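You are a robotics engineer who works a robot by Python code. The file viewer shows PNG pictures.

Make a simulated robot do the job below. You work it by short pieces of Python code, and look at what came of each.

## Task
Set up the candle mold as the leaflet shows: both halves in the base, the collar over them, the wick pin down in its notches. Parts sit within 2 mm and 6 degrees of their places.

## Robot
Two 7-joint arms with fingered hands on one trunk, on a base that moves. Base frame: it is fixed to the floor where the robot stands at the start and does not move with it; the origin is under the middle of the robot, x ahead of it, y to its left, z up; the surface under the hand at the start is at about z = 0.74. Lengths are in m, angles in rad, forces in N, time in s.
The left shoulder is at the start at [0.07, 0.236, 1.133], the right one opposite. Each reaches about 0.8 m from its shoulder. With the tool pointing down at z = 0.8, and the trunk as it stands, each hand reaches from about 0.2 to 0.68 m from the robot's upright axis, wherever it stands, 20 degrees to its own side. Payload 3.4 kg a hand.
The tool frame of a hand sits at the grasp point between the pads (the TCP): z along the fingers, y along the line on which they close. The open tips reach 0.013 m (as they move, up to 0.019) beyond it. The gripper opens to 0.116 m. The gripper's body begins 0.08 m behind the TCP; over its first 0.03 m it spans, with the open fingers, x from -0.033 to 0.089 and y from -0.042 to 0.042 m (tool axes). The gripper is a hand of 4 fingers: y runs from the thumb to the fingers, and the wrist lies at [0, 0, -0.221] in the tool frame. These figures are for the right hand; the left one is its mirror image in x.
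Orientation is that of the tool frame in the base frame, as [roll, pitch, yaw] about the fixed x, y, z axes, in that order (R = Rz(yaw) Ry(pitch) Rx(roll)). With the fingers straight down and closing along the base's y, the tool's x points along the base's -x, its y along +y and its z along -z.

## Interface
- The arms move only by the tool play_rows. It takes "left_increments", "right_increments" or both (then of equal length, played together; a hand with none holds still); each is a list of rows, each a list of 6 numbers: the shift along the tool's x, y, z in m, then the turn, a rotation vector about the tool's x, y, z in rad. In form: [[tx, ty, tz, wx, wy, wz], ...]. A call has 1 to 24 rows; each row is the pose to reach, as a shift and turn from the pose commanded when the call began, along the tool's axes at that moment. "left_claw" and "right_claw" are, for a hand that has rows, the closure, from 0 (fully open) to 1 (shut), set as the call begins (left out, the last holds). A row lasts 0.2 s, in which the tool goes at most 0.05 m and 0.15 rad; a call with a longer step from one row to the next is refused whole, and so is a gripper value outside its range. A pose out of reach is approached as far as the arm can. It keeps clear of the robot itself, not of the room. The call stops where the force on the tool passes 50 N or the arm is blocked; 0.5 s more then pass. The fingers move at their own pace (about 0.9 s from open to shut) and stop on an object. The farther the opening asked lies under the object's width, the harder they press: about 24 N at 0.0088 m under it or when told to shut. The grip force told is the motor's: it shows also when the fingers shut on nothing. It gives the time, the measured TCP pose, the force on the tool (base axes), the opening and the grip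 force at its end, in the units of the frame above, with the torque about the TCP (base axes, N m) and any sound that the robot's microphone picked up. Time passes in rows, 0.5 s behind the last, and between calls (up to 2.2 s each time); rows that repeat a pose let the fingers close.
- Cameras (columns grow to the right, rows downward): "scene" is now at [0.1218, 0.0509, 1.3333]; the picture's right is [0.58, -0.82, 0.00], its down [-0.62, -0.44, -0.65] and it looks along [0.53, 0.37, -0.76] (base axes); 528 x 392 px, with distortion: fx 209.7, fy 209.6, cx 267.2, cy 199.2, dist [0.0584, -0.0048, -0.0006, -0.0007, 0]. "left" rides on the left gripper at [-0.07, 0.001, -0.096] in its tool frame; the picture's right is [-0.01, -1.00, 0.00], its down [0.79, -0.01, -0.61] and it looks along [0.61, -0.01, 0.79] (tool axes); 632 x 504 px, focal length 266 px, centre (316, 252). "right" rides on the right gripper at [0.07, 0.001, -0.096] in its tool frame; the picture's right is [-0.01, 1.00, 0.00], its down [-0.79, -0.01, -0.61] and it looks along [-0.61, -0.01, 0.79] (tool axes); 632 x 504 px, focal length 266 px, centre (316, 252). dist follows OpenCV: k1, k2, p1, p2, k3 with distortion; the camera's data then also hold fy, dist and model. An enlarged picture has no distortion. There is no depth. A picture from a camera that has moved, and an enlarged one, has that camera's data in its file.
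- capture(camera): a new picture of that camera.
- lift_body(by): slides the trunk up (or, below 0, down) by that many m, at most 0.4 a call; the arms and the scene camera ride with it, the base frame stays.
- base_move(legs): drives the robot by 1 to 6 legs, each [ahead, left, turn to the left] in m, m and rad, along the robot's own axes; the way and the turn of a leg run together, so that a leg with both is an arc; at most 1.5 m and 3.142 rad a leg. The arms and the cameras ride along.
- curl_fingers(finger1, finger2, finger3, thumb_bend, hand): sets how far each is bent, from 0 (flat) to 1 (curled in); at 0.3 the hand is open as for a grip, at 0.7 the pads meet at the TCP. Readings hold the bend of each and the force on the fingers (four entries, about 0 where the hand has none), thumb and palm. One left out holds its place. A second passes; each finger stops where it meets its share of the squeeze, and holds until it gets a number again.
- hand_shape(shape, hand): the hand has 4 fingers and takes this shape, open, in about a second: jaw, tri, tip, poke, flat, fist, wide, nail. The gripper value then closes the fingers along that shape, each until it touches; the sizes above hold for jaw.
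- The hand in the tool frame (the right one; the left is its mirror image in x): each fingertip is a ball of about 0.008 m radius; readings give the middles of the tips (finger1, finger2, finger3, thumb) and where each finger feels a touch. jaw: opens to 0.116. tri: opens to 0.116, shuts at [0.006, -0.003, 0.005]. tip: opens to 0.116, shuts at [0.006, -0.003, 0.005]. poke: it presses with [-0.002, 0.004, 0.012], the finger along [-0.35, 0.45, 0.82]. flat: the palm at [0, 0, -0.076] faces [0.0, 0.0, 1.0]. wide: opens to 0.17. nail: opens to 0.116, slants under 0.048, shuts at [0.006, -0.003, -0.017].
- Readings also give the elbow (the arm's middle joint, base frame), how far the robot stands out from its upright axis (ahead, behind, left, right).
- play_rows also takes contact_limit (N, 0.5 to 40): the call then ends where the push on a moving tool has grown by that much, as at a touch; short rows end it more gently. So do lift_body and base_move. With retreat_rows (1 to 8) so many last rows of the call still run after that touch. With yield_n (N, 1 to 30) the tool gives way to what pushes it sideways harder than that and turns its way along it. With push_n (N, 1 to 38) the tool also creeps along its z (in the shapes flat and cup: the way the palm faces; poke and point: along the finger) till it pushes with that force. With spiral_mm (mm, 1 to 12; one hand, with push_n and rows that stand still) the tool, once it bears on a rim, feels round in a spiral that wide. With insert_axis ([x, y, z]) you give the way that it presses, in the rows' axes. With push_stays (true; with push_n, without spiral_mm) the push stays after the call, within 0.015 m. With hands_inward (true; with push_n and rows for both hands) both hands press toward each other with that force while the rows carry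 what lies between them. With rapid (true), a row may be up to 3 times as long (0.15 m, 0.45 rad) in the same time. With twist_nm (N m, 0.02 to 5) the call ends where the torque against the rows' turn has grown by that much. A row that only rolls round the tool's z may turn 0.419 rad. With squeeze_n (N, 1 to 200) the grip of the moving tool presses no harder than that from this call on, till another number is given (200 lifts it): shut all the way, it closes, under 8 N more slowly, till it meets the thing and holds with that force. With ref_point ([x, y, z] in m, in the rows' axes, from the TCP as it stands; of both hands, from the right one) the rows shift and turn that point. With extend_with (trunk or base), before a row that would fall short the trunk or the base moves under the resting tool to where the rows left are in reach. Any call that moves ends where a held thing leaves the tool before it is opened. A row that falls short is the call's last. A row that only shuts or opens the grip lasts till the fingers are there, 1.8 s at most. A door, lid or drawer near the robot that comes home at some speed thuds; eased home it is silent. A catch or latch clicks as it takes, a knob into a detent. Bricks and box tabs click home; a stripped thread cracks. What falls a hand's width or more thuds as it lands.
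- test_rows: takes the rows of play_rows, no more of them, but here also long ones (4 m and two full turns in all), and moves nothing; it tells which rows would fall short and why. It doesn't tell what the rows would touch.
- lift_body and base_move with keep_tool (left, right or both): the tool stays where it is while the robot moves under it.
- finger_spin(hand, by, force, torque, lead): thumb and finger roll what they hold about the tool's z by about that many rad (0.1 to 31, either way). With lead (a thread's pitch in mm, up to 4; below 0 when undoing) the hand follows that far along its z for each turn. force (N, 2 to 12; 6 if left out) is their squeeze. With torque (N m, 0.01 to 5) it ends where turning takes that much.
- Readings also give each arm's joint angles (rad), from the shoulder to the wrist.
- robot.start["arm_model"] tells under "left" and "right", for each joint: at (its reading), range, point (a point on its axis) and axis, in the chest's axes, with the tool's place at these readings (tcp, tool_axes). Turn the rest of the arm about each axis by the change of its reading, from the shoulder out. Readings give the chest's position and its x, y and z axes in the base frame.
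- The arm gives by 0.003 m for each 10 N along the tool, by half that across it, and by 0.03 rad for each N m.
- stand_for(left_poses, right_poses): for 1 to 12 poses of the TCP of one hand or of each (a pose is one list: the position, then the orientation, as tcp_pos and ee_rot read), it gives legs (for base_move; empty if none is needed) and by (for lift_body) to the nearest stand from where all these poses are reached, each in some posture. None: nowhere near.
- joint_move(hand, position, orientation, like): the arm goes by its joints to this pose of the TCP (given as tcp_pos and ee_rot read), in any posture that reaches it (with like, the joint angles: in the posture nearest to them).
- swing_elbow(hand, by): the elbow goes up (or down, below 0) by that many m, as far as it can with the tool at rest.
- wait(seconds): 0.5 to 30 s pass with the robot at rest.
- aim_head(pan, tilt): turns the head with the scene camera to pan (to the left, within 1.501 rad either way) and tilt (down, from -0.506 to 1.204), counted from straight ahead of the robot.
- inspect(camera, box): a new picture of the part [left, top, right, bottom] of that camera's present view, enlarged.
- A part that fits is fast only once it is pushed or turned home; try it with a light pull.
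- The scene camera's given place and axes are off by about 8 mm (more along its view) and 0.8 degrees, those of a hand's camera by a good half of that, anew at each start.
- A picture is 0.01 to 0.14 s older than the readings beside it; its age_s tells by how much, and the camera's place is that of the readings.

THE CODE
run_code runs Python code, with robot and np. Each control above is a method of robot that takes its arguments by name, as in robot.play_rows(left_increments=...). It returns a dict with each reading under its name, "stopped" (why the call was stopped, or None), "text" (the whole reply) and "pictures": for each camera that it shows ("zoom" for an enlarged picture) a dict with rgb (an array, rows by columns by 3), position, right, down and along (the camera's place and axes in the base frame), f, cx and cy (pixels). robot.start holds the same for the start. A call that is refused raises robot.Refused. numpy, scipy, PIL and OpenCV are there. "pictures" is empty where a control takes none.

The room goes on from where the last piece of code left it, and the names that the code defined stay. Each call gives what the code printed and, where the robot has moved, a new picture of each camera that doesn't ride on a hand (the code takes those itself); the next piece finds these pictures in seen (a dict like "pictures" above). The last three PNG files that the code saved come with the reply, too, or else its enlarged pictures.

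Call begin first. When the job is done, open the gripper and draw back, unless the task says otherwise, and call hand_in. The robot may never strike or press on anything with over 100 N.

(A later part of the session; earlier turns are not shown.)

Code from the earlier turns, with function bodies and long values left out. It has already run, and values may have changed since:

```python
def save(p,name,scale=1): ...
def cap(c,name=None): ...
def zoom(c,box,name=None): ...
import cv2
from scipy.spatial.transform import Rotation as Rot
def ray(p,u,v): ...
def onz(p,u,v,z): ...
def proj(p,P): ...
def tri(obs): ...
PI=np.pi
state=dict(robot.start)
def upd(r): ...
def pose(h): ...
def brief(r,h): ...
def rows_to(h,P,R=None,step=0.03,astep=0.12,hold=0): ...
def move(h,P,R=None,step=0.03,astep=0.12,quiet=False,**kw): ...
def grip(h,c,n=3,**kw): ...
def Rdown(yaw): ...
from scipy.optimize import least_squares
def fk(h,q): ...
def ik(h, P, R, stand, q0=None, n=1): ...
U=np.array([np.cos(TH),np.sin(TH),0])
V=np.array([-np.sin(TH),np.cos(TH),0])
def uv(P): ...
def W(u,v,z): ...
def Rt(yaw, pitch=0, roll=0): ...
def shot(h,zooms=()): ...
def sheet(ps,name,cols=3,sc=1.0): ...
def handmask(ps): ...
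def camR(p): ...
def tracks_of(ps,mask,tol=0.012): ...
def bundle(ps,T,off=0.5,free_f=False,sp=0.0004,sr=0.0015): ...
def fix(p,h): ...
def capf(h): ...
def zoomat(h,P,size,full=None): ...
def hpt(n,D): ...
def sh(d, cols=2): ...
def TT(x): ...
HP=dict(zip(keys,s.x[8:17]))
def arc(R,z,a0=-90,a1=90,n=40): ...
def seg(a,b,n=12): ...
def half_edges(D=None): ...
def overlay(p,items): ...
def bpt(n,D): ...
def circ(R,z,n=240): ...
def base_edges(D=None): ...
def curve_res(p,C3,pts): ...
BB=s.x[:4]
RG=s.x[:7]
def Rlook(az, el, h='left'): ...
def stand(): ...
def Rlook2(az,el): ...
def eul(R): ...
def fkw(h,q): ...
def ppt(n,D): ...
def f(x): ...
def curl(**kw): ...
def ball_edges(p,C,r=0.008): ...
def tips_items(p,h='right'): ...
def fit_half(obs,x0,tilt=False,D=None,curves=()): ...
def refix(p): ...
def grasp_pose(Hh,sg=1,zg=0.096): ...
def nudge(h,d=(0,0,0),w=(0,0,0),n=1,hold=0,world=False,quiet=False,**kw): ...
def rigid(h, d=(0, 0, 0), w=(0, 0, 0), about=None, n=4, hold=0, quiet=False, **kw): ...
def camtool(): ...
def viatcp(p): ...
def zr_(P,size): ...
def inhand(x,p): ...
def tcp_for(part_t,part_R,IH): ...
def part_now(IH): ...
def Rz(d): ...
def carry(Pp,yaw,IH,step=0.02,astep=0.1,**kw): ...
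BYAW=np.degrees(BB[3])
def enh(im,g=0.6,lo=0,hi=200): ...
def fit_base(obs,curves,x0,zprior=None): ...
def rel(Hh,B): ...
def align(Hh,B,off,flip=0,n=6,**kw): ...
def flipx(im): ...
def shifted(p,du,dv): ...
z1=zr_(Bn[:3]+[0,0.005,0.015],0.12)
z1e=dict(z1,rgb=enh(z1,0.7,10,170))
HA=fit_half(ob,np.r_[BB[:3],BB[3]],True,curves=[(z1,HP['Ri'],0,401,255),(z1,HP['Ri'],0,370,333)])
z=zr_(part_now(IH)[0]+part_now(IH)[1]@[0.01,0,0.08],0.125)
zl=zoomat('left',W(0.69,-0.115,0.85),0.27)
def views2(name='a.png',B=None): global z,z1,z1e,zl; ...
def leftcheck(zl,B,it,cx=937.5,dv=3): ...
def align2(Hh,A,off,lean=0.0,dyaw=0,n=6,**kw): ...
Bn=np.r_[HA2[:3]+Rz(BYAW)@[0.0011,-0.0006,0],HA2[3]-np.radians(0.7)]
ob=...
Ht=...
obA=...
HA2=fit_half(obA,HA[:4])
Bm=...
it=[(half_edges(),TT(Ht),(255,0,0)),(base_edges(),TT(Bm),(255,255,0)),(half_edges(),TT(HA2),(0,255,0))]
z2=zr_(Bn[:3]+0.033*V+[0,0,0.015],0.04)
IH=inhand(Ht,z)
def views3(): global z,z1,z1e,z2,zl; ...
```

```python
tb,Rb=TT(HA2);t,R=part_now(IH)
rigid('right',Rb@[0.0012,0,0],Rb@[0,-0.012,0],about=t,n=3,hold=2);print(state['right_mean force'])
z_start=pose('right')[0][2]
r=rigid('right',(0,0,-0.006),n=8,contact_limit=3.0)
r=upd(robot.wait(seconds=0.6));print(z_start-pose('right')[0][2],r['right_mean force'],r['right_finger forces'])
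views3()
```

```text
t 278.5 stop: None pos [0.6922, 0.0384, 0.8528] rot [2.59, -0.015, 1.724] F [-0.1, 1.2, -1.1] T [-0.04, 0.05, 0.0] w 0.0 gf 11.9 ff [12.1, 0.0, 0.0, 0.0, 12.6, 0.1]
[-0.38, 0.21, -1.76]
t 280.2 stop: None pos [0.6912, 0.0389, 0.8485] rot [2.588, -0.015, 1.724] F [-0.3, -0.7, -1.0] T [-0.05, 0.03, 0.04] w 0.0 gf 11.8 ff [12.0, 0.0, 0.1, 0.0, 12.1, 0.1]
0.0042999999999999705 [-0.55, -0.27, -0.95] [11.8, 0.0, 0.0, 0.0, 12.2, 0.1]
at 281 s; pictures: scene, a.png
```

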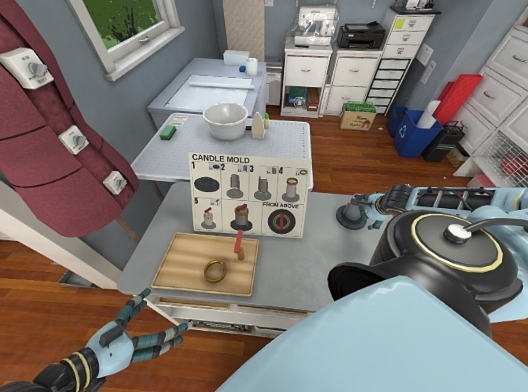

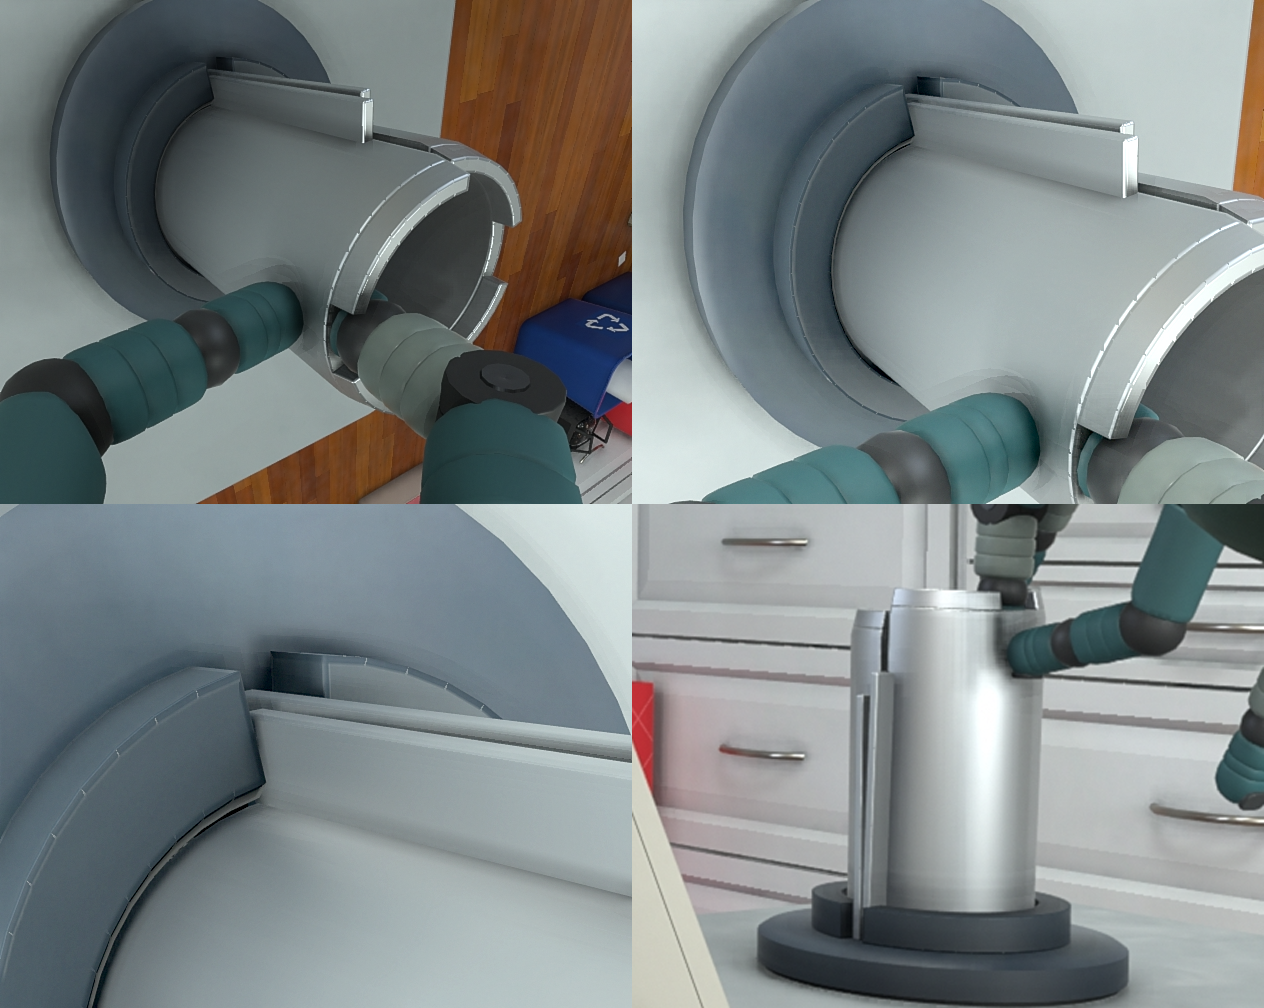

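```python
t,R=part_now(IH)
rigid('right',Rb@[-0.0005,0,-0.002],Rb@[0,0.02,0],about=t,n=4,contact_limit=3.0)
z_start=pose('right')[0][2]
r=rigid('right',(0,0,-0.009),n=12,contact_limit=3.0)
r=upd(robot.wait(seconds=0.6));print(z_start-pose('right')[0][2],r['right_mean force'],r['right_finger forces'])
views3()
```

```text
t 282.3 stop: None pos [0.6929, 0.0395, 0.8462] rot [2.604, -0.013, 1.723] F [-0.8, 0.8, -1.2] T [-0.02, 0.05, -0.01] w 0.0 gf 12.0 ff [11.8, 0.1, 0.0, 0.0, 11.9, 0.0]
t 285.0 stop: stopped in row 11 (right hand): the force on the tool changed by as much as was asked; the commanded pose now lies on the row's line, as far along as the tool got pos [0.6931, 0.0401, 0.841] rot [2.603, -0.014, 1.723] F [-0.7, 0.4, 0.3] T [0.01, 0.06, -0.01] w 0.0 gf 11.2 ff [11.4, 0.0, 0.0, 0.1, 11.4, 0.0]
0.005599999999999938 [-0.24, -0.54, -0.06] [11.6, 0.0, 0.1, 0.0, 11.9, 0.0]
at 286 s; pictures: scene, a.png
```

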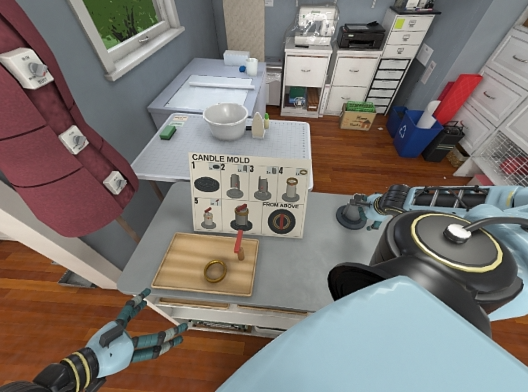

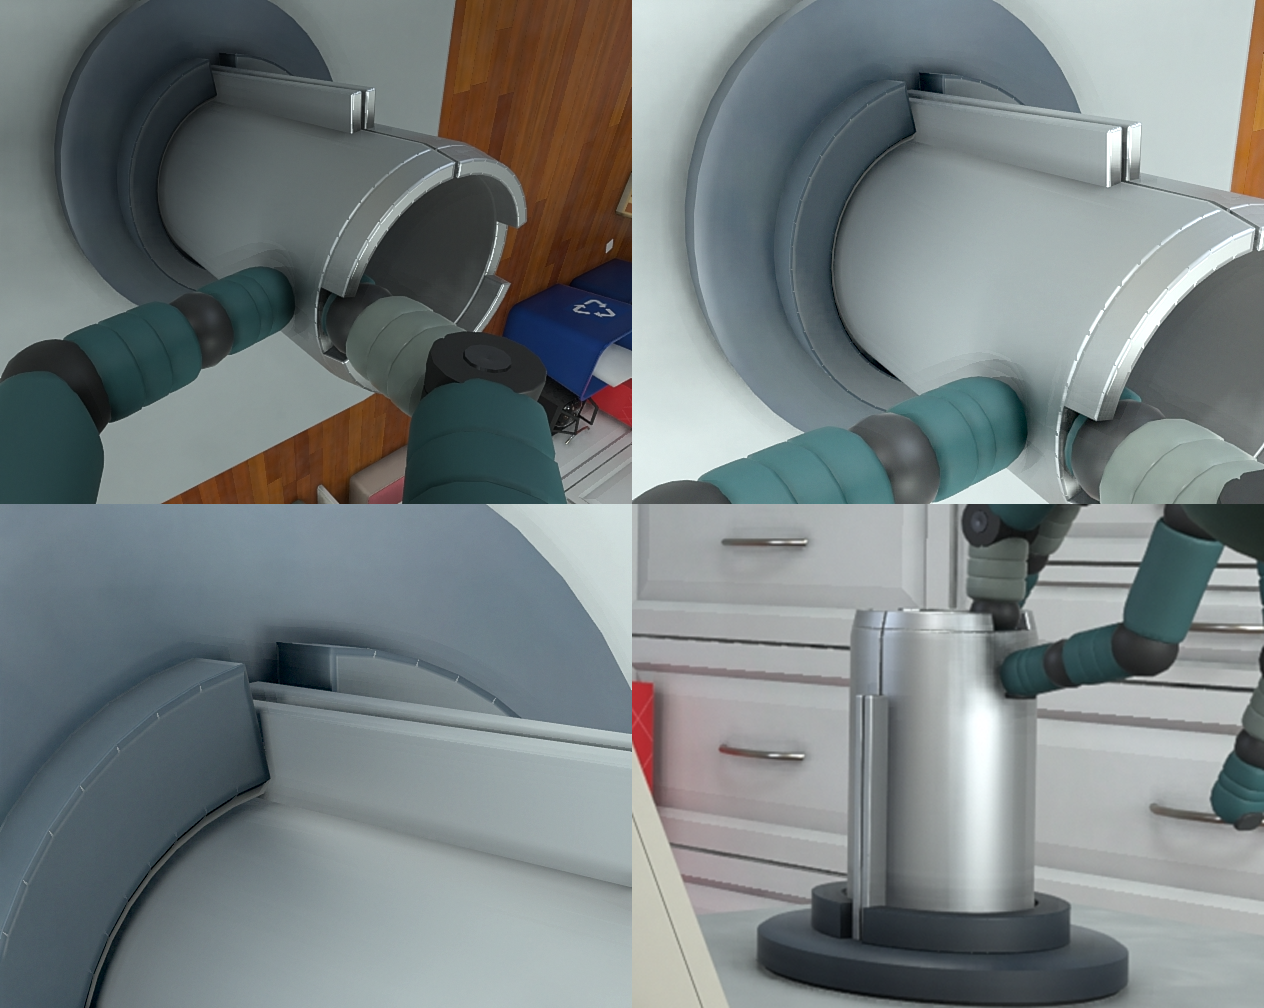

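```python
r=curl(finger1=0.615,thumb_bend=0.70)
r=curl(finger1=0.58,thumb_bend=0.67)
r=rigid('right',(0,0,0.06),n=12,contact_limit=3)
r=move('right',W(0.715,-0.135,0.94),Rt(BYAW-90))
upd(robot.wait(seconds=0.5))
z=zr_(Bn[:3]+[0,0,0.085],0.12);zl=zoomat('left',BB[:3]+[0,0,0.06],0.2)
sheet([enh(z,0.8,10,230),zl['rgb'][::-1,::-1]],'a.png',2)
```

```text
None [0.61, 0.35, 0.35, 0.71] [[0.0188, 0.0195, 0.0071], [-0.0189, 0.0593, 0.0051], [-0.0191, -0.0589, 0.0036], [0.0187, -0.0027, 0.0031]] [0.1, 0.1, 0.0, 0.1, 0.1, 0.1] 0.0074 0.1
None [0.57, 0.35, 0.35, 0.66] [[0.0184, 0.0273, 0.0046], [-0.0189, 0.0593, 0.0051], [-0.0191, -0.0589, 0.0036], [0.0184, -0.0124, 0.004]] [0.0, 0.0, 0.0, 0.1, 0.0, 0.1] 0.0238 0.0
t 290.7 stop: None pos [0.6924, 0.0399, 0.9017] rot [2.603, -0.013, 1.721] F [-0.1, -1.0, -0.3] T [0.0, -0.02, 0.0] w 0.0246 gf 0.0 ff [0.0, 0.0, 0.0, 0.1, 0.0, 0.0]
t 292.3 stop: None pos [0.7267, 0.042, 0.9392] rot [-3.132, -0.004, 1.833] F [0.4, 1.1, 0.2] T [-0.03, -0.01, 0.01] w 0.0246 gf 0.0 ff [0.0, 0.1, 0.0, 0.0, 0.0, 0.0]
at 293 s; pictures: scene, a.png
```

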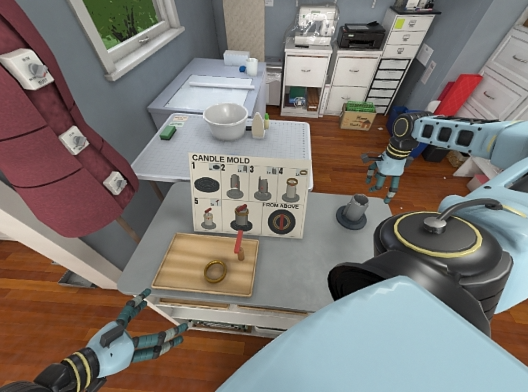

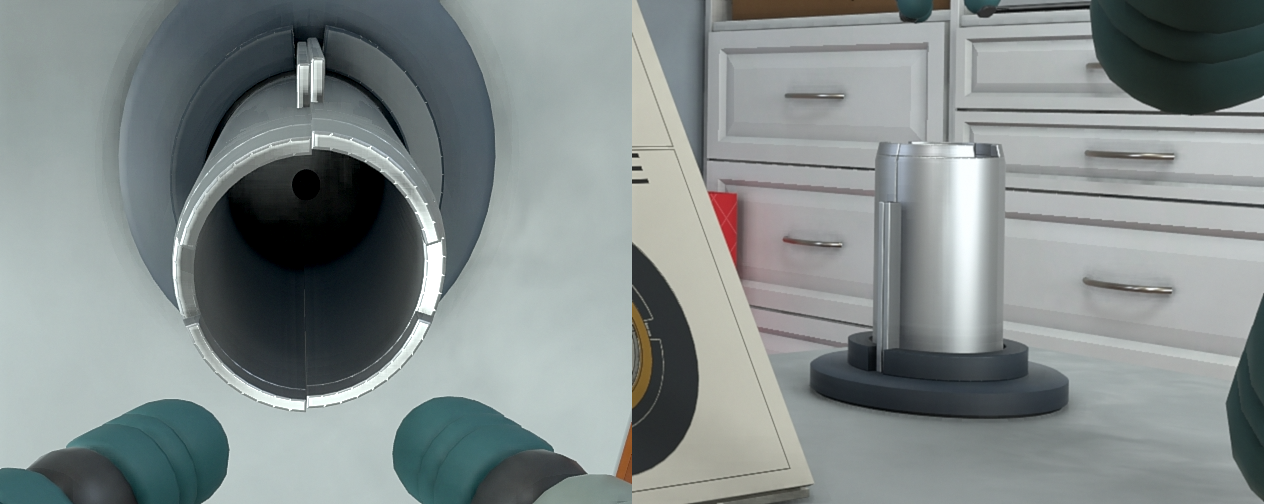

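```python
HA_views=[z]
r=move('right',W(0.62,-0.11,1.0),Rt(-60))
r=upd(robot.hand_shape(shape='jaw',hand='right'));r=grip('right',1-0.084/0.116,n=4);print(r['right_grip_width'],r['right_fingertips'],r['right_shape'])
r=move('right',W(0.57,0.10,1.02),Rt(-40))
r=move('right',W(0.52,0.30,1.0),Rt(-11))
RC=np.array([RG[0],RG[1],0.7425])
r=move('right',RC+[0,0,0.2],Rt(-11))
r=move('right',RC+[0,0,0.06],Rt(-11),step=0.015,contact_limit=5);print(r['right_joint angles'])
upd(robot.wait(seconds=0.5))
def ring_edges(): return [circ(RG[3],RG[6],60),circ(RG[4],RG[6],60),circ(RG[3],0,60),circ(RG[5],0.002,60)]
z=zr_(RC+[0,0,0.01],0.10);zl=zoomat('left',RC+[0,0,0.05],0.16)
sheet([z,overlay(z,[(ring_edges(),(RC,np.eye(3)),(255,0,0))]),zl['rgb'][::-1,::-1],capf('right')],'a.png',2)
```

```text
t 294.2 stop: None pos [0.6268, 0.0429, 1.0005] rot [3.134, 0.006, 2.09] F [-0.1, 0.3, -0.2] T [0.02, 0.01, 0.01] w 0.0246 gf 0.0 ff [0.0, 0.0, 0.0, 0.1, 0.0, 0.1]
0.0843 [[0.0192, 0.049, 0.0044], [-0.019, 0.0489, 0.0054], [-0.0194, -0.0483, 0.0051], [0.0179, -0.0498, 0.0049]] jaw
t 298.9 stop: None pos [0.5302, 0.2355, 1.0189] rot [3.141, 0.002, 2.439] F [-0.4, -0.1, 0.0] T [-0.05, -0.02, 0.01] w 0.0844 gf 0.0 ff [0.0, 0.0, 0.1, 0.1, 0.0, 0.0]
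t 301.1 stop: None pos [0.4283, 0.4156, 1.0008] rot [3.138, 0.002, 2.955] F [-0.6, 0.2, 0.1] T [-0.02, 0.03, -0.01] w 0.0844 gf 0.1 ff [0.1, 0.0, 0.1, 0.0, 0.0, 0.0]
t 302.9 stop: None pos [0.3369, 0.4746, 0.9451] rot [-3.141, -0.004, 2.953] F [-0.2, -0.3, -0.6] T [0.03, -0.02, 0.01] w 0.0844 gf 0.0 ff [0.0, 0.1, 0.0, 0.0, 0.1, 0.1]
t 309.1 stop: None pos [0.3351, 0.4782, 0.8002] rot [3.141, 0.003, 2.944] F [0.1, 0.6, 0.4] T [-0.02, 0.0, 0.01] w 0.0844 gf 0.0 ff [0.0, 0.1, 0.0, 0.1, 0.0, 0.1]
[0.939, 0.571, -1.457, 1.635, 1.019, -1.377, 0.764]
at 310 s; pictures: scene, a.png
```

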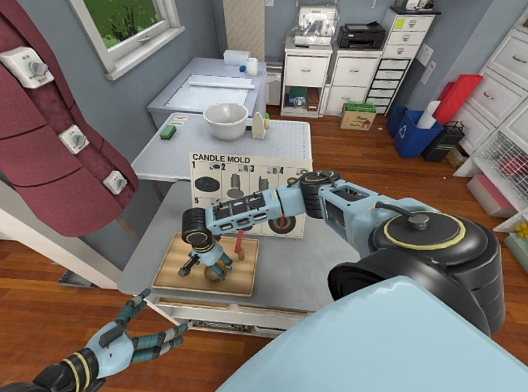

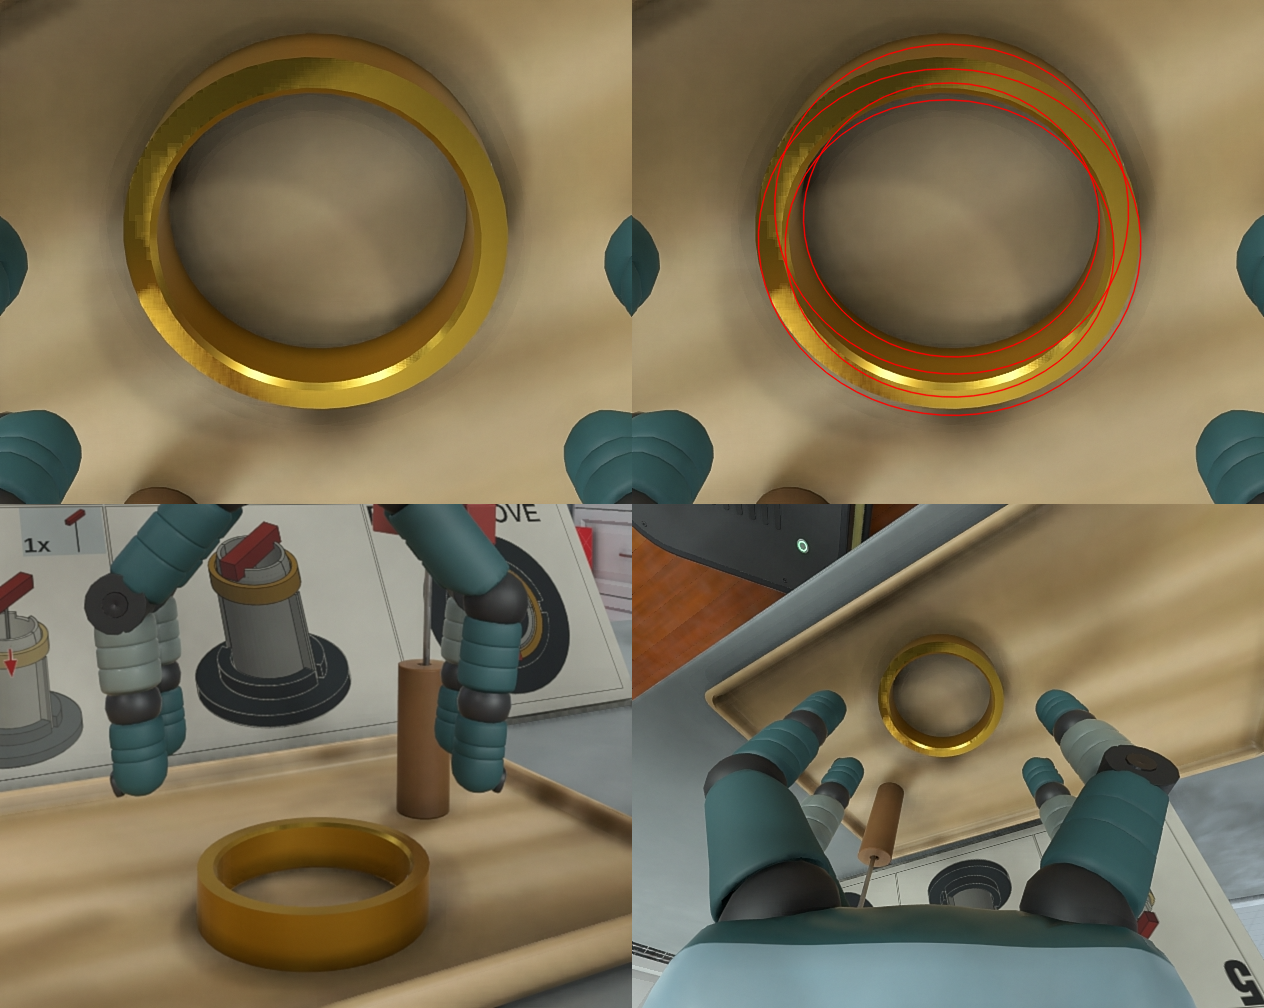

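```python
def fit_ring(obs,x0,tilt=False):
    D={'Ro':(RG[3],RG[6]),'Rc':(RG[4],RG[6]),'Rib':(RG[5],0.0015),'Rit':(RG[5],RG[6]-0.002),'Rob':(RG[3],0)}
    def f(x):
        R=Rot.from_rotvec([x[3],x[4],0]).as_matrix() if tilt else np.eye(3);r=[]
        for p,n,a,b in obs: r+=list(curve_res(p,circ(*D[n])@R.T+x[:3],[a+.5,b+.5]))
        return np.array(r)
    s=least_squares(f,np.r_[x0[:3],0,0] if tilt else x0[:3],loss='soft_l1',x_scale=0.001)
    print('ring',s.x[:3],np.degrees(s.x[3:]),'res',np.median(abs(s.fun)).round(2),abs(s.fun).max().round(2));return s.x
RC=fit_ring([(z,*a) for a in [('Ro',123,232),('Ro',508,232),('Ro',316,409),('Ro',316,57),('Rc',150,235),('Rc',482,235),('Rc',316,389),('Rc',316,88),('Rob',316,33),('Rib',316,349)]],RC)
tp,Rp=pose('right');Pg=RC+[0,0,0.0105+0.005];print(Rp.T@(Pg-tp))
r=move('right',Pg,Rt(-11),step=0.005,contact_limit=4)
upd(robot.wait(seconds=0.5))
z0=zr_(RC+[0,0,0.01],0.11);zl0=zoomat('left',RC+[0,0,0.03],0.13)
sheet([z0,zl0['rgb'][::-1,::-1]],'a.png',2)
```

```text
ring [0.3338 0.4761 0.7426] [] res 0.34 0.97
[ 0.001  -0.0023  0.0421]
t 311.9 stop: None pos [0.3338, 0.476, 0.7593] rot [-3.14, 0.003, 2.954] F [0.5, -0.4, 0.0] T [-0.01, -0.02, 0.04] w 0.0844 gf 0.1 ff [0.0, 0.0, 0.0, 0.0, 0.0, 0.0]
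at 312 s; pictures: scene, a.png
```

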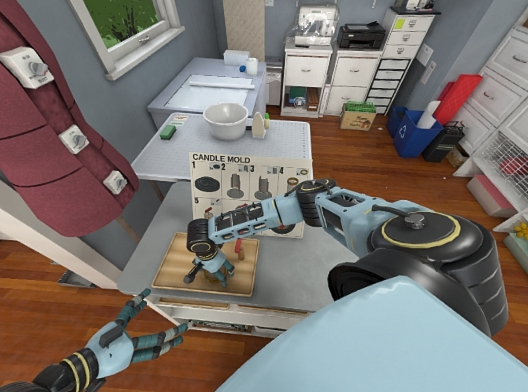

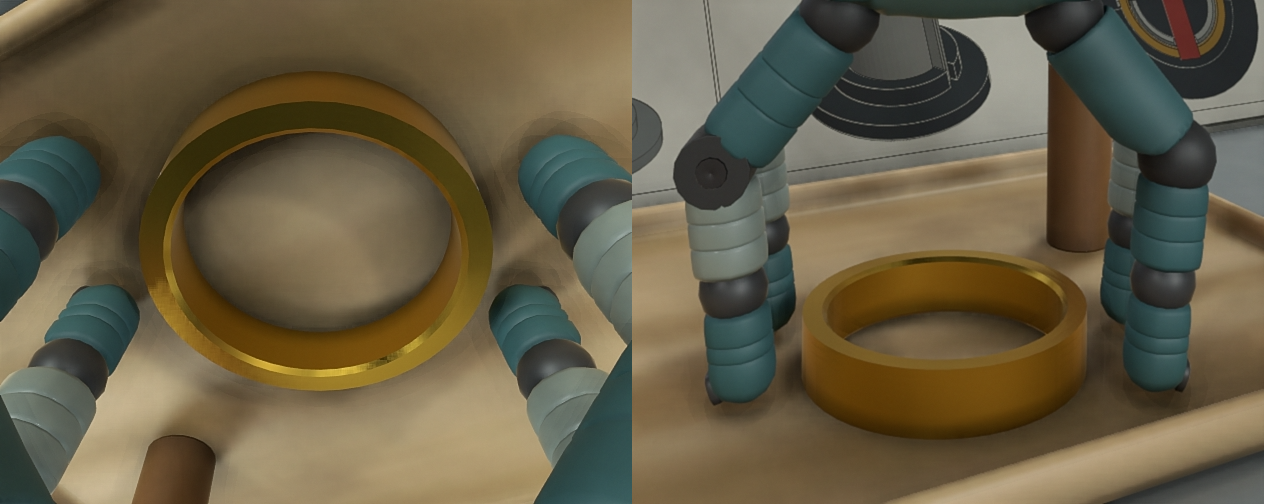

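```python
nudge('right',(0,0,0.001))
r=grip('right',0.6,n=5,squeeze_n=14);brief(r,'right');print(r['right_fingertips'])
r=rigid('right',(0,0,0.03),n=6,hold=3);print(r['right_mean force'],r['right_fingertips'])
z=zr_(RC+[0,0,0.04],0.11);zl=zoomat('left',RC+[0,0,0.04],0.13)
sheet([z,zl['rgb'][::-1,::-1]],'a.png',2)
```

```text
t 313.0 stop: None pos [0.3327, 0.475, 0.7573] rot [-3.14, 0.003, 2.954] F [0.1, 0.2, -0.1] T [-0.02, 0.02, 0.0] w 0.0844 gf 0.1 ff [0.0, 0.1, 0.0, 0.1, 0.0, 0.0]
t 314.2 stop: None pos [0.3326, 0.4753, 0.7577] rot [3.141, 0.001, 2.954] F [0.3, 0.1, 2.1] T [0.05, 0.01, -0.01] w 0.0566 gf 13.7 ff [13.8, 12.3, 12.6, 0.1, 12.1, 0.0]
[[0.0198, 0.0369, 0.005], [-0.0192, 0.0367, 0.0048], [-0.0184, -0.0369, 0.0053], [0.0192, -0.0358, 0.0041]]
t 316.1 stop: None pos [0.3335, 0.4768, 0.7865] rot [-3.14, 0.001, 2.954] F [-0.8, 0.0, -1.5] T [-0.01, -0.03, 0.0] w 0.0567 gf 14.3 ff [12.7, 12.4, 12.3, 0.0, 12.2, 0.0]
[0.17, -0.3, -1.59] [[0.0198, 0.0369, 0.005], [-0.0192, 0.0367, 0.0048], [-0.0184, -0.0369, 0.0053], [0.0192, -0.0358, 0.0041]]
at 316 s; pictures: scene, a.png
```

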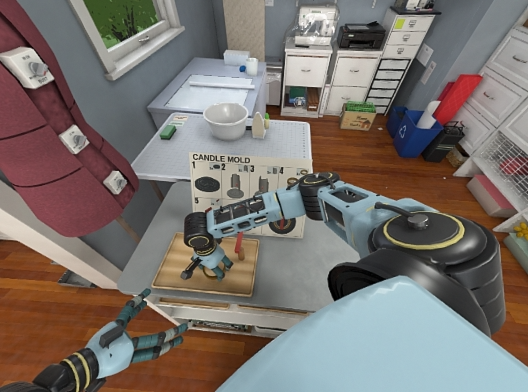

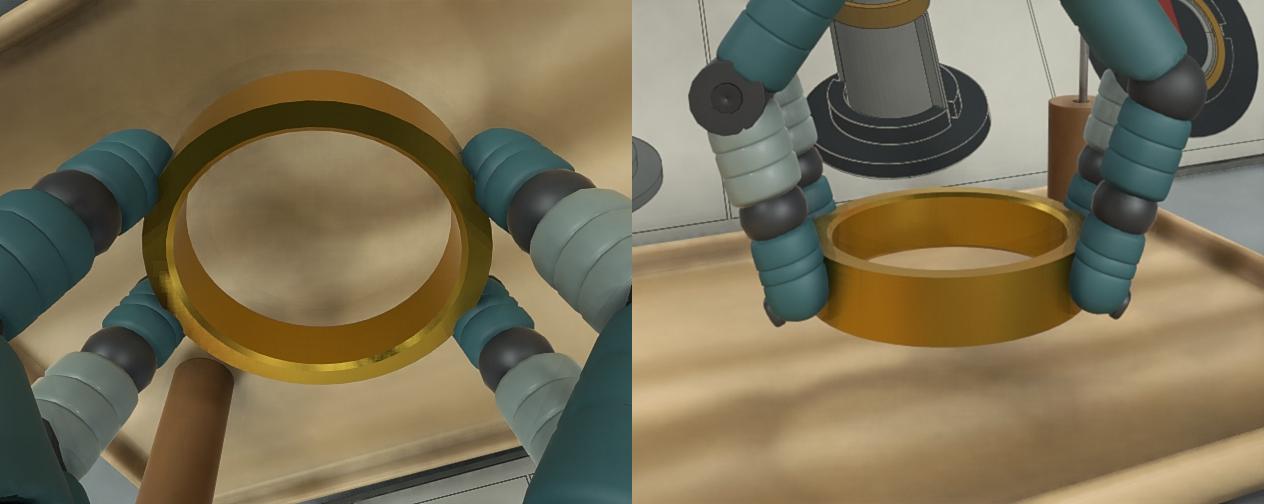

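```python
X=fit_ring([(z,*a) for a in [('Ro',142,230),('Ro',492,230),('Ro',317,384),('Ro',317,100),('Rc',166,232),('Rc',468,232),('Rc',317,369),('Rc',317,127),('Rob',317,70),('Rib',317,326)]],RC+[0,0,.03],True)
tp,Rp=z['tcp'];IR=(Rp.T@(X[:3]-tp),Rp.T@Rot.from_rotvec([X[3],X[4],0]).as_matrix()@Rz(-11));print(IR)
rigid('right',(0,0,0.16),n=10)
carry(W(0.52,0.30,0.95),-25,IR)
carry(W(0.58,0.08,0.95),-50,IR)
carry(W(0.66,-0.11,0.92),BYAW-90,IR)
carry(Bn[:3]+[0,0,0.128],BYAW-90,IR,step=0.01)
upd(robot.wait(seconds=0.5));print(state['right_joint angles'])
def views4():
    global z,zl
    z=zr_(Bn[:3]+[0,0.005,0.11],0.11);zl=zoomat('left',BB[:3]+[0,0,0.075],0.2)
    sheet([z,overlay(z,[(ring_edges(),part_now(IR),(255,0,0)),(half_edges(),TT(Bn),(0,255,0)),(half_edges(),TT(Bn+[0,0,0,PI]),(0,255,0))]),zl['rgb'][::-1,::-1],cv2.resize(flipx(zl['rgb'])[50:302,150:466],None,fx=2,fy=2,interpolation=cv2.INTER_CUBIC)],'a.png',2)
views4()
```

```text
ring [0.3338 0.4762 0.772 ] [-0.8065  0.6843] res 0.44 1.56
(array([-0.0004, -0.0005,  0.0145]), array([[-0.9999, -0.0043, -0.0101],
       [-0.0045,  0.9999,  0.0145],
       [ 0.01  ,  0.0145, -0.9998]]))
t 318.7 stop: None pos [0.3335, 0.4757, 0.9487] rot [-3.14, 0.001, 2.954] F [0.7, 0.2, -1.5] T [0.02, -0.02, -0.04] w 0.0567 gf 13.5 ff [13.0, 12.6, 12.7, 0.0, 12.3, 0.1]
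t 320.5 stop: None pos [0.434, 0.4158, 0.9623] rot [3.129, 0.0, 2.709] F [0.3, 0.3, -2.4] T [-0.02, 0.02, 0.0] w 0.0567 gf 14.0 ff [13.0, 12.6, 12.7, 0.0, 12.4, 0.0]
t 323.5 stop: None pos [0.542, 0.2183, 0.9661] rot [3.124, 0.019, 2.275] F [0.6, -0.4, -1.7] T [-0.02, 0.05, 0.0] w 0.0567 gf 14.4 ff [13.9, 12.6, 13.3, 0.0, 12.7, 0.0]
t 326.4 stop: None pos [0.6666, 0.0545, 0.9344] rot [3.129, 0.006, 1.832] F [-0.1, 0.8, -1.8] T [-0.01, 0.03, 0.02] w 0.0567 gf 13.4 ff [13.8, 12.6, 13.3, 0.1, 12.8, 0.1]
t 328.6 stop: None pos [0.7317, 0.0668, 0.8927] rot [3.129, 0.008, 1.832] F [-0.4, 0.3, -2.8] T [0.01, -0.02, -0.01] w 0.0564 gf 14.0 ff [13.9, 12.7, 13.4, 0.0, 13.0, 0.0]
[0.983, 1.787, -1.559, 1.391, 1.803, -1.033, 0.332]
at 329 s; pictures: scene, a.png
```

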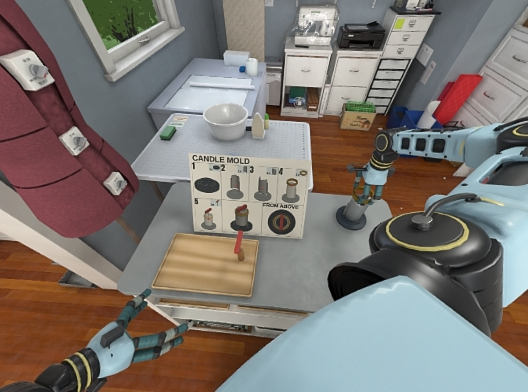

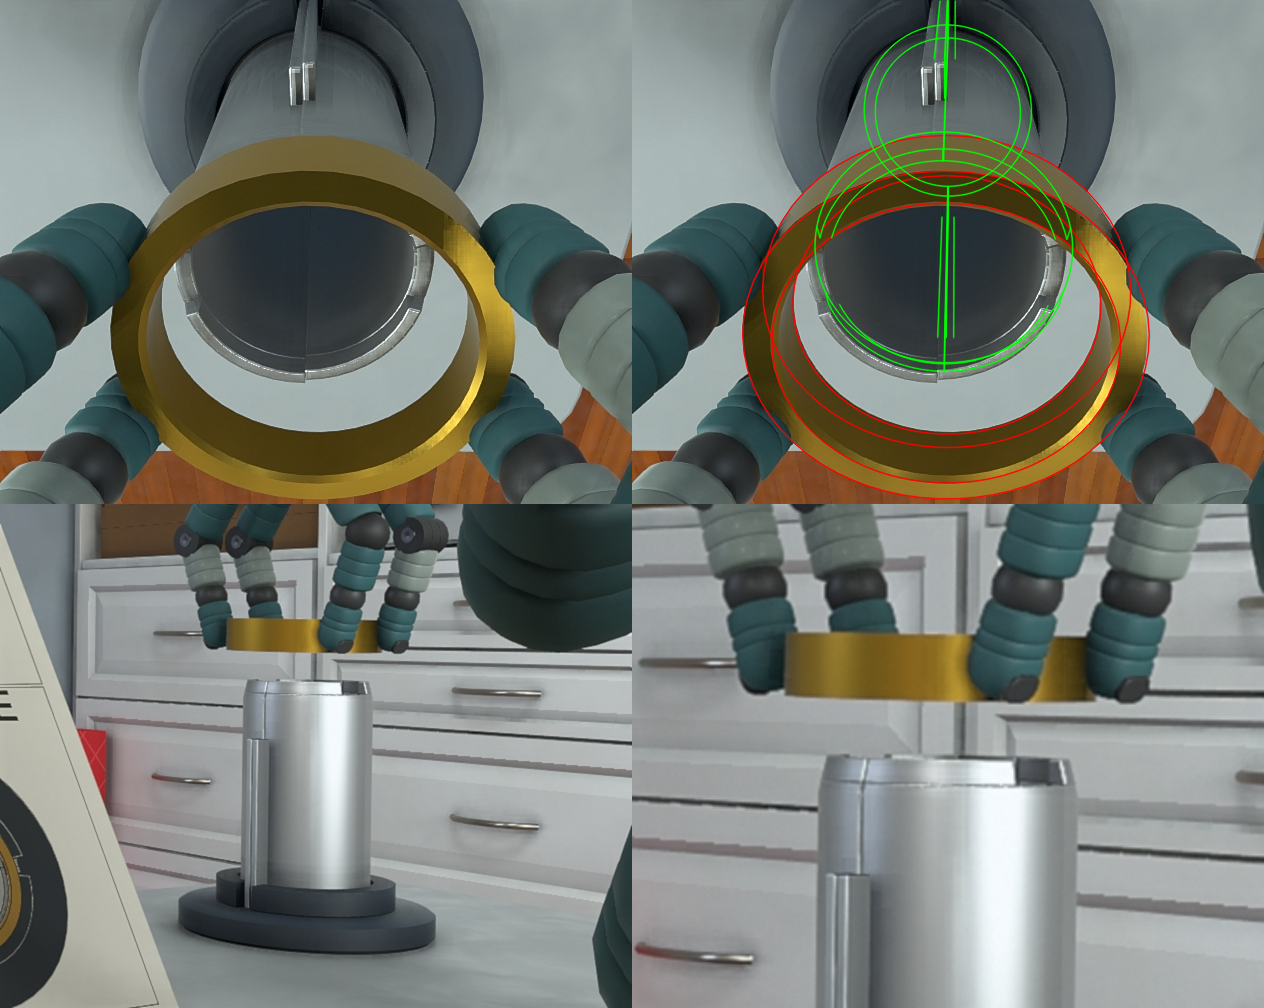

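```python
A=fit_half([(z,*a) for a in [('r0+',303,63),('rt+',316,63),('eo-',305,379),('ei-',306,370),('no-',420,312),('ni-',409,309)]],Bn)
Bq=fit_half([(z,*a) for a in [('r0-',301,67),('rt-',290,67),('eo+',305,382),('ei+',305,372),('no+',187,316),('ni+',198,313)]],Bn+[0,0,0,PI])
X=fit_ring([(z,*a) for a in [('Ro',110,335),('Ro',515,335),('Ro',313,498),('Ro',310,170),('Rc',139,335),('Rc',487,335),('Rc',313,483),('Rc',308,201),('Rob',310,136),('Rib',315,432)]],Bn[:3]+[0,0,.128],True)
TC=(A[:3]+Bq[:3])/2;print('ring-tube',Rz(BYAW).T@(X[:3]-TC)*1000,'halves',Rz(BYAW).T@(A[:3]-Bq[:3])*1000)
it=[(ring_edges(),(X[:3],Rot.from_rotvec([X[3],X[4],0]).as_matrix()),(255,0,0)),(half_edges(),TT(A),(0,255,0)),(half_edges(),TT(Bq),(0,255,0))]
q=proj(zl,circ(0.0294,0.1)+TC);du=(631-308)+.5-(q[:,0].min()+q[:,0].max())/2;dv=(503-(681-504))+.5-proj(zl,TC+[0,0,0.11])[0,1];print(du,dv)
o=flipx(overlay(shifted(zl,du,dv),it));o2=cv2.resize(o[50:302,150:466],None,fx=2,fy=2,interpolation=cv2.INTER_CUBIC);o1=overlay(z,it)
rigid('right',TC+[0,0,0.113]-X[:3],(-X[3],-X[4],0),about=X[:3],n=8,contact_limit=3)
upd(robot.wait(seconds=0.5))
z=zr_(Bn[:3]+[0,0.005,0.10],0.11);zl=zoomat('left',BB[:3]+[0,0,0.075],0.2)
sheet([o1,o2,z,cv2.resize(flipx(zl['rgb'])[50:302,150:466],None,fx=2,fy=2,interpolation=cv2.INTER_CUBIC)],'a.png',2)
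```

```text
fit [0.7292 0.0653 0.7525] [14.4788] res med/max 0.52 2.35
fit [0.7291 0.0645 0.7526] [195.0225] res med/max 0.16 1.83
ring [0.7314 0.0661 0.8777] [-0.5265  0.7613] res 0.44 0.97
ring-tube [  2.5408   0.5503 125.207 ] halves [ 0.3038  0.7857 -0.0944]
4.575617503104013 -0.5058839165047289
t 332.3 stop: None pos [0.7282, 0.064, 0.8794] rot [3.114, 0.007, 1.833] F [1.0, 0.9, -2.3] T [-0.03, 0.0, -0.03] w 0.0564 gf 14.2 ff [14.2, 13.4, 14.2, 0.1, 13.7, 0.0]
at 333 s; pictures: scene, a.png
```

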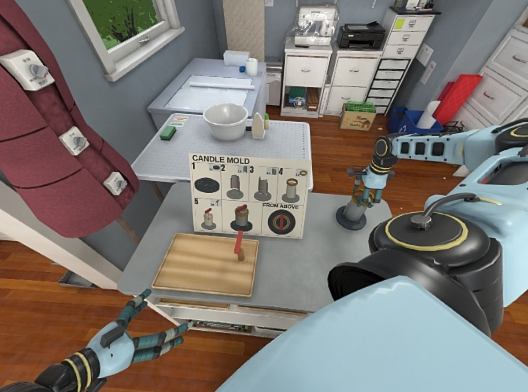

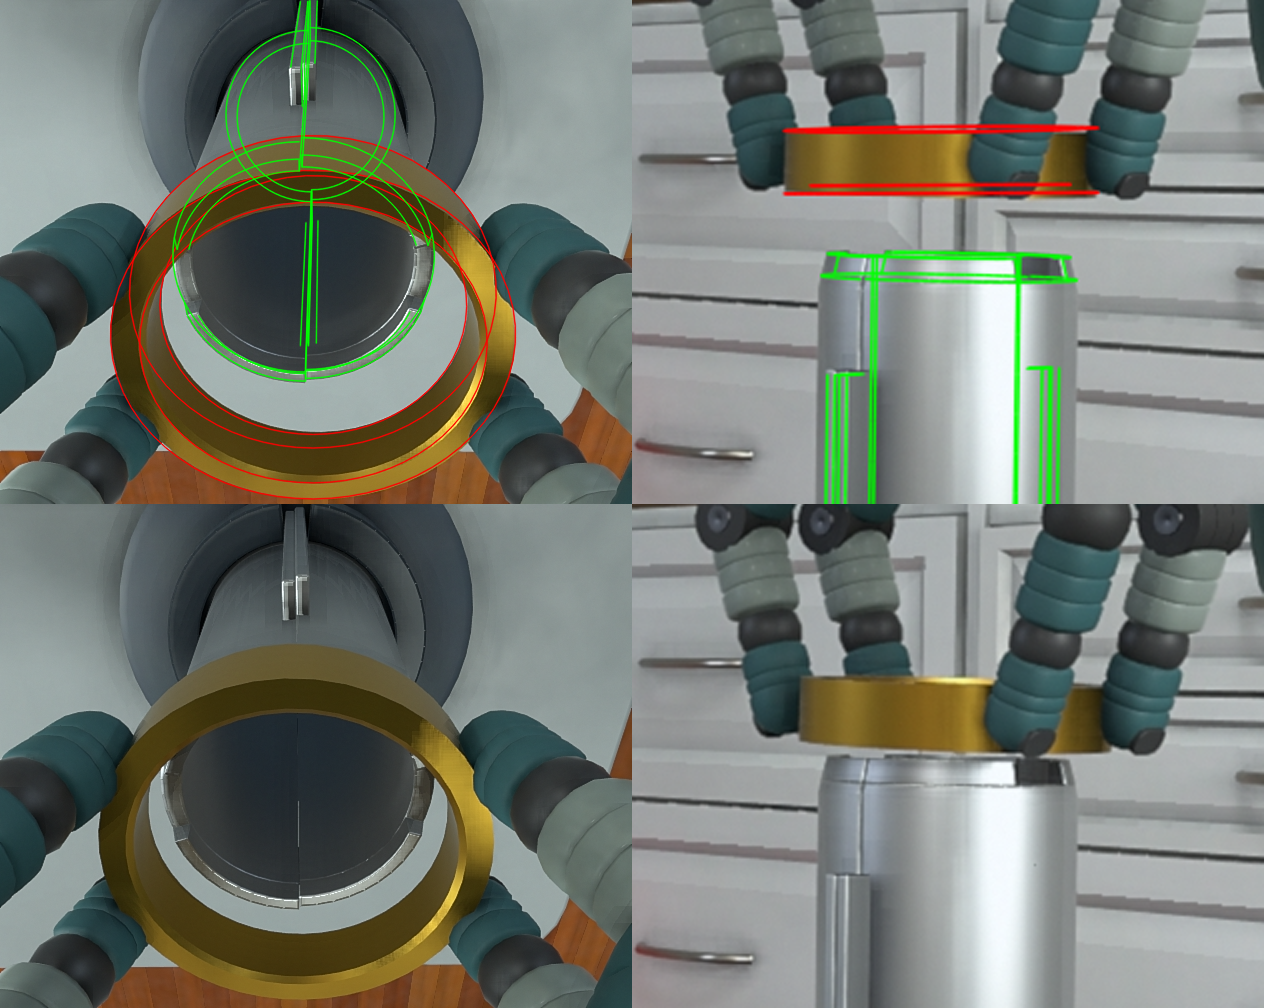

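```python
A=fit_half([(z,a,b,c_-504) for a,b,c_ in [('r0+',296,576),('rt+',309,576),('eo-',299,905),('ei-',299,895),('no-',420,835),('ni-',408,832)]],Bn)
Bq=fit_half([(z,a,b,c_-504) for a,b,c_ in [('r0-',294,581),('rt-',282,581),('eo+',298,908),('ei+',298,898),('no+',175,840),('ni+',187,837)]],Bn+[0,0,0,PI])
X=fit_ring([(z,a,b,c_-504) for a,b,c_ in [('Ro',99,838),('Ro',494,838),('Ro',298,999),('Ro',297,678),('Rc',126,838),('Rc',467,838),('Rc',298,984),('Rc',296,709),('Rob',296,644),('Rib',298,933)]],Bn[:3]+[0,0,.113],True)
TC=(A[:3]+Bq[:3])/2;print('ring-tube',Rz(BYAW).T@(X[:3]-TC)*1000,'halves',Rz(BYAW).T@(A[:3]-Bq[:3])*1000)
d=TC+[0,0,0.1115]-X[:3]
rigid('right',d,np.array([-X[3],-X[4],0])*0.5+0.012*np.array([0.82,-0.57,0])*-1,about=X[:3],n=4,contact_limit=3)
upd(robot.wait(seconds=0.5))
def views5():
    global z,zl
    z=zr_(Bn[:3]+[0,0.005,0.10],0.11);zl=zoomat('left',BB[:3]+[0,0,0.075],0.2)
    sheet([z,cv2.resize(flipx(zl['rgb'])[50:302,150:466],None,fx=2,fy=2,interpolation=cv2.INTER_CUBIC)],'a.png',2)
views5()
```

```text
fit [0.728  0.0651 0.7505] [14.5469] res med/max 0.49 2.52
fit [0.7278 0.0641 0.7503] [194.8707] res med/max 0.27 2.81
ring [0.7283 0.0632 0.8648] [ 0.0716 -1.0166] res 0.65 1.26
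ring-tube [  0.0763  -1.4106 114.3452] halves [0.4299 0.9926 0.1616]
t 334.2 stop: None pos [0.7288, 0.066, 0.8798] rot [3.124, 0.009, 1.835] F [0.7, 0.5, -1.9] T [0.0, -0.01, 0.02] w 0.0564 gf 14.1 ff [14.2, 13.5, 14.3, 0.0, 13.7, 0.0]
at 335 s; pictures: scene, a.png
```

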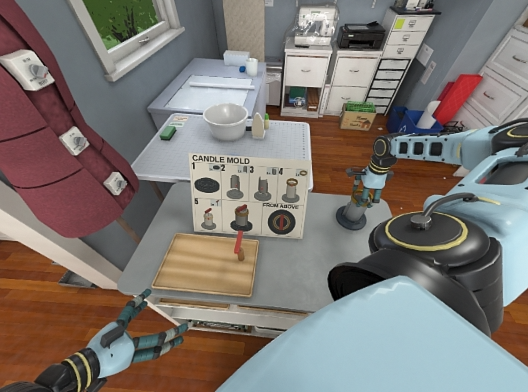

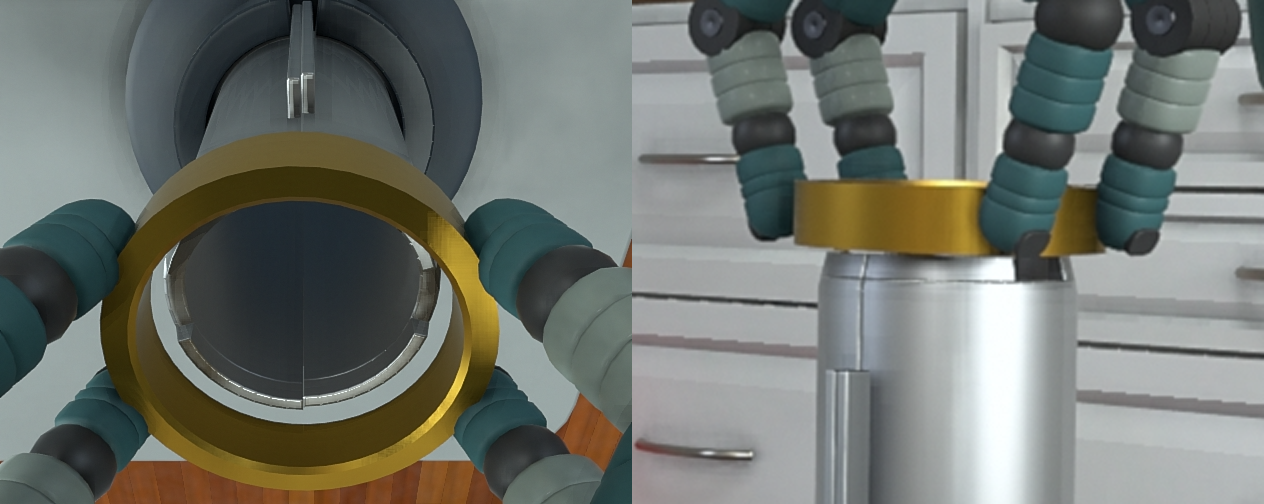

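```python
rigid('right',0.0004*U,0.012*np.array([-0.82,0.57,0]),about=part_now(IR)[0],n=2)
z_start=pose('right')[0][2]
r=rigid('right',(0,0,-0.034),n=24,contact_limit=3.0)
r=upd(robot.wait(seconds=0.6));print(z_start-pose('right')[0][2],r['right_mean force'],r['right_finger forces'])
views5()
```

```text
t 335.8 stop: None pos [0.7279, 0.067, 0.8792] rot [3.136, 0.017, 1.832] F [-0.1, -0.2, -1.4] T [-0.01, 0.0, -0.02] w 0.0564 gf 14.2 ff [14.2, 13.5, 14.2, 0.0, 13.6, 0.0]
t 340.8 stop: stopped in row 23 (right hand): the force on the tool changed by as much as was asked; the commanded pose now lies on the row's line, as far along as the tool got pos [0.7289, 0.068, 0.8502] rot [3.136, 0.016, 1.832] F [0.1, 0.1, -0.9] T [0.02, 0.02, -0.01] w 0.0565 gf 14.4 ff [14.3, 13.4, 14.1, 0.0, 13.7, 0.0]
0.03049999999999997 [0.27, -0.07, -0.87] [14.5, 13.5, 14.1, 0.0, 13.7, 0.0]
at 341 s; pictures: scene, a.png
```

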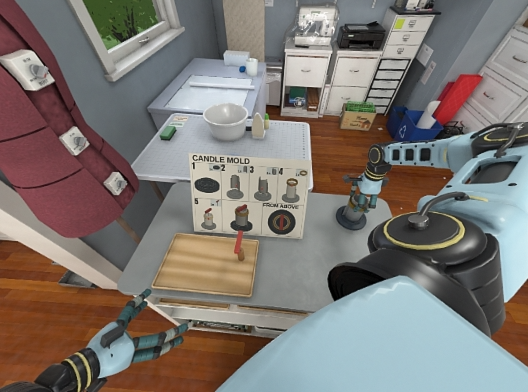

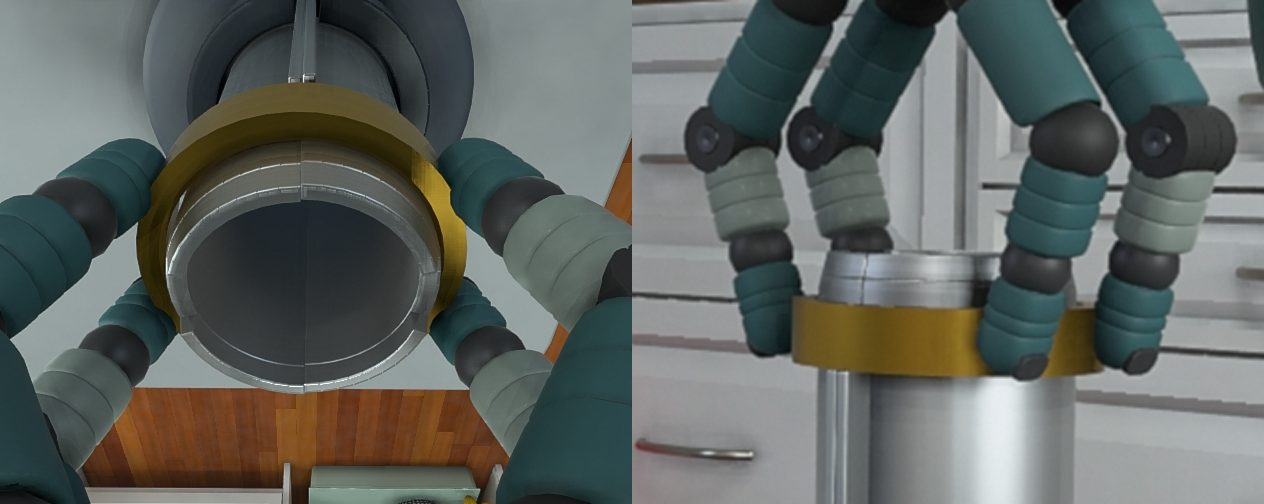

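```python
r=grip('right',1-0.088/0.116,n=4);brief(r,'right')
r=rigid('right',(0,0,0.075),n=10,contact_limit=3)
upd(robot.wait(seconds=0.5))
z=zr_(Bn[:3]+[0,0.0,0.085],0.12);zl=zoomat('left',BB[:3]+[0,0,0.075],0.2)
sheet([z,cv2.resize(flipx(zl['rgb'])[100:470,76:540],(632,504),interpolation=cv2.INTER_CUBIC)],'a.png',2)
zs=zoom('scene',[195,200,260,240],'b.png')
```

```text
t 343.2 stop: None pos [0.7291, 0.0663, 0.8486] rot [3.134, 0.017, 1.832] F [0.7, 0.0, -1.0] T [-0.03, -0.01, 0.01] w 0.0877 gf 0.0 ff [0.0, 0.0, 0.1, 0.0, 0.0, 0.1]
t 346.7 stop: None pos [0.729, 0.067, 0.9241] rot [3.135, 0.016, 1.832] F [0.8, -1.2, 0.2] T [0.03, -0.04, -0.01] w 0.0877 gf 0.1 ff [0.0, 0.0, 0.0, 0.1, 0.0, 0.1]
at 347 s; pictures: scene, a.png, b.png
```

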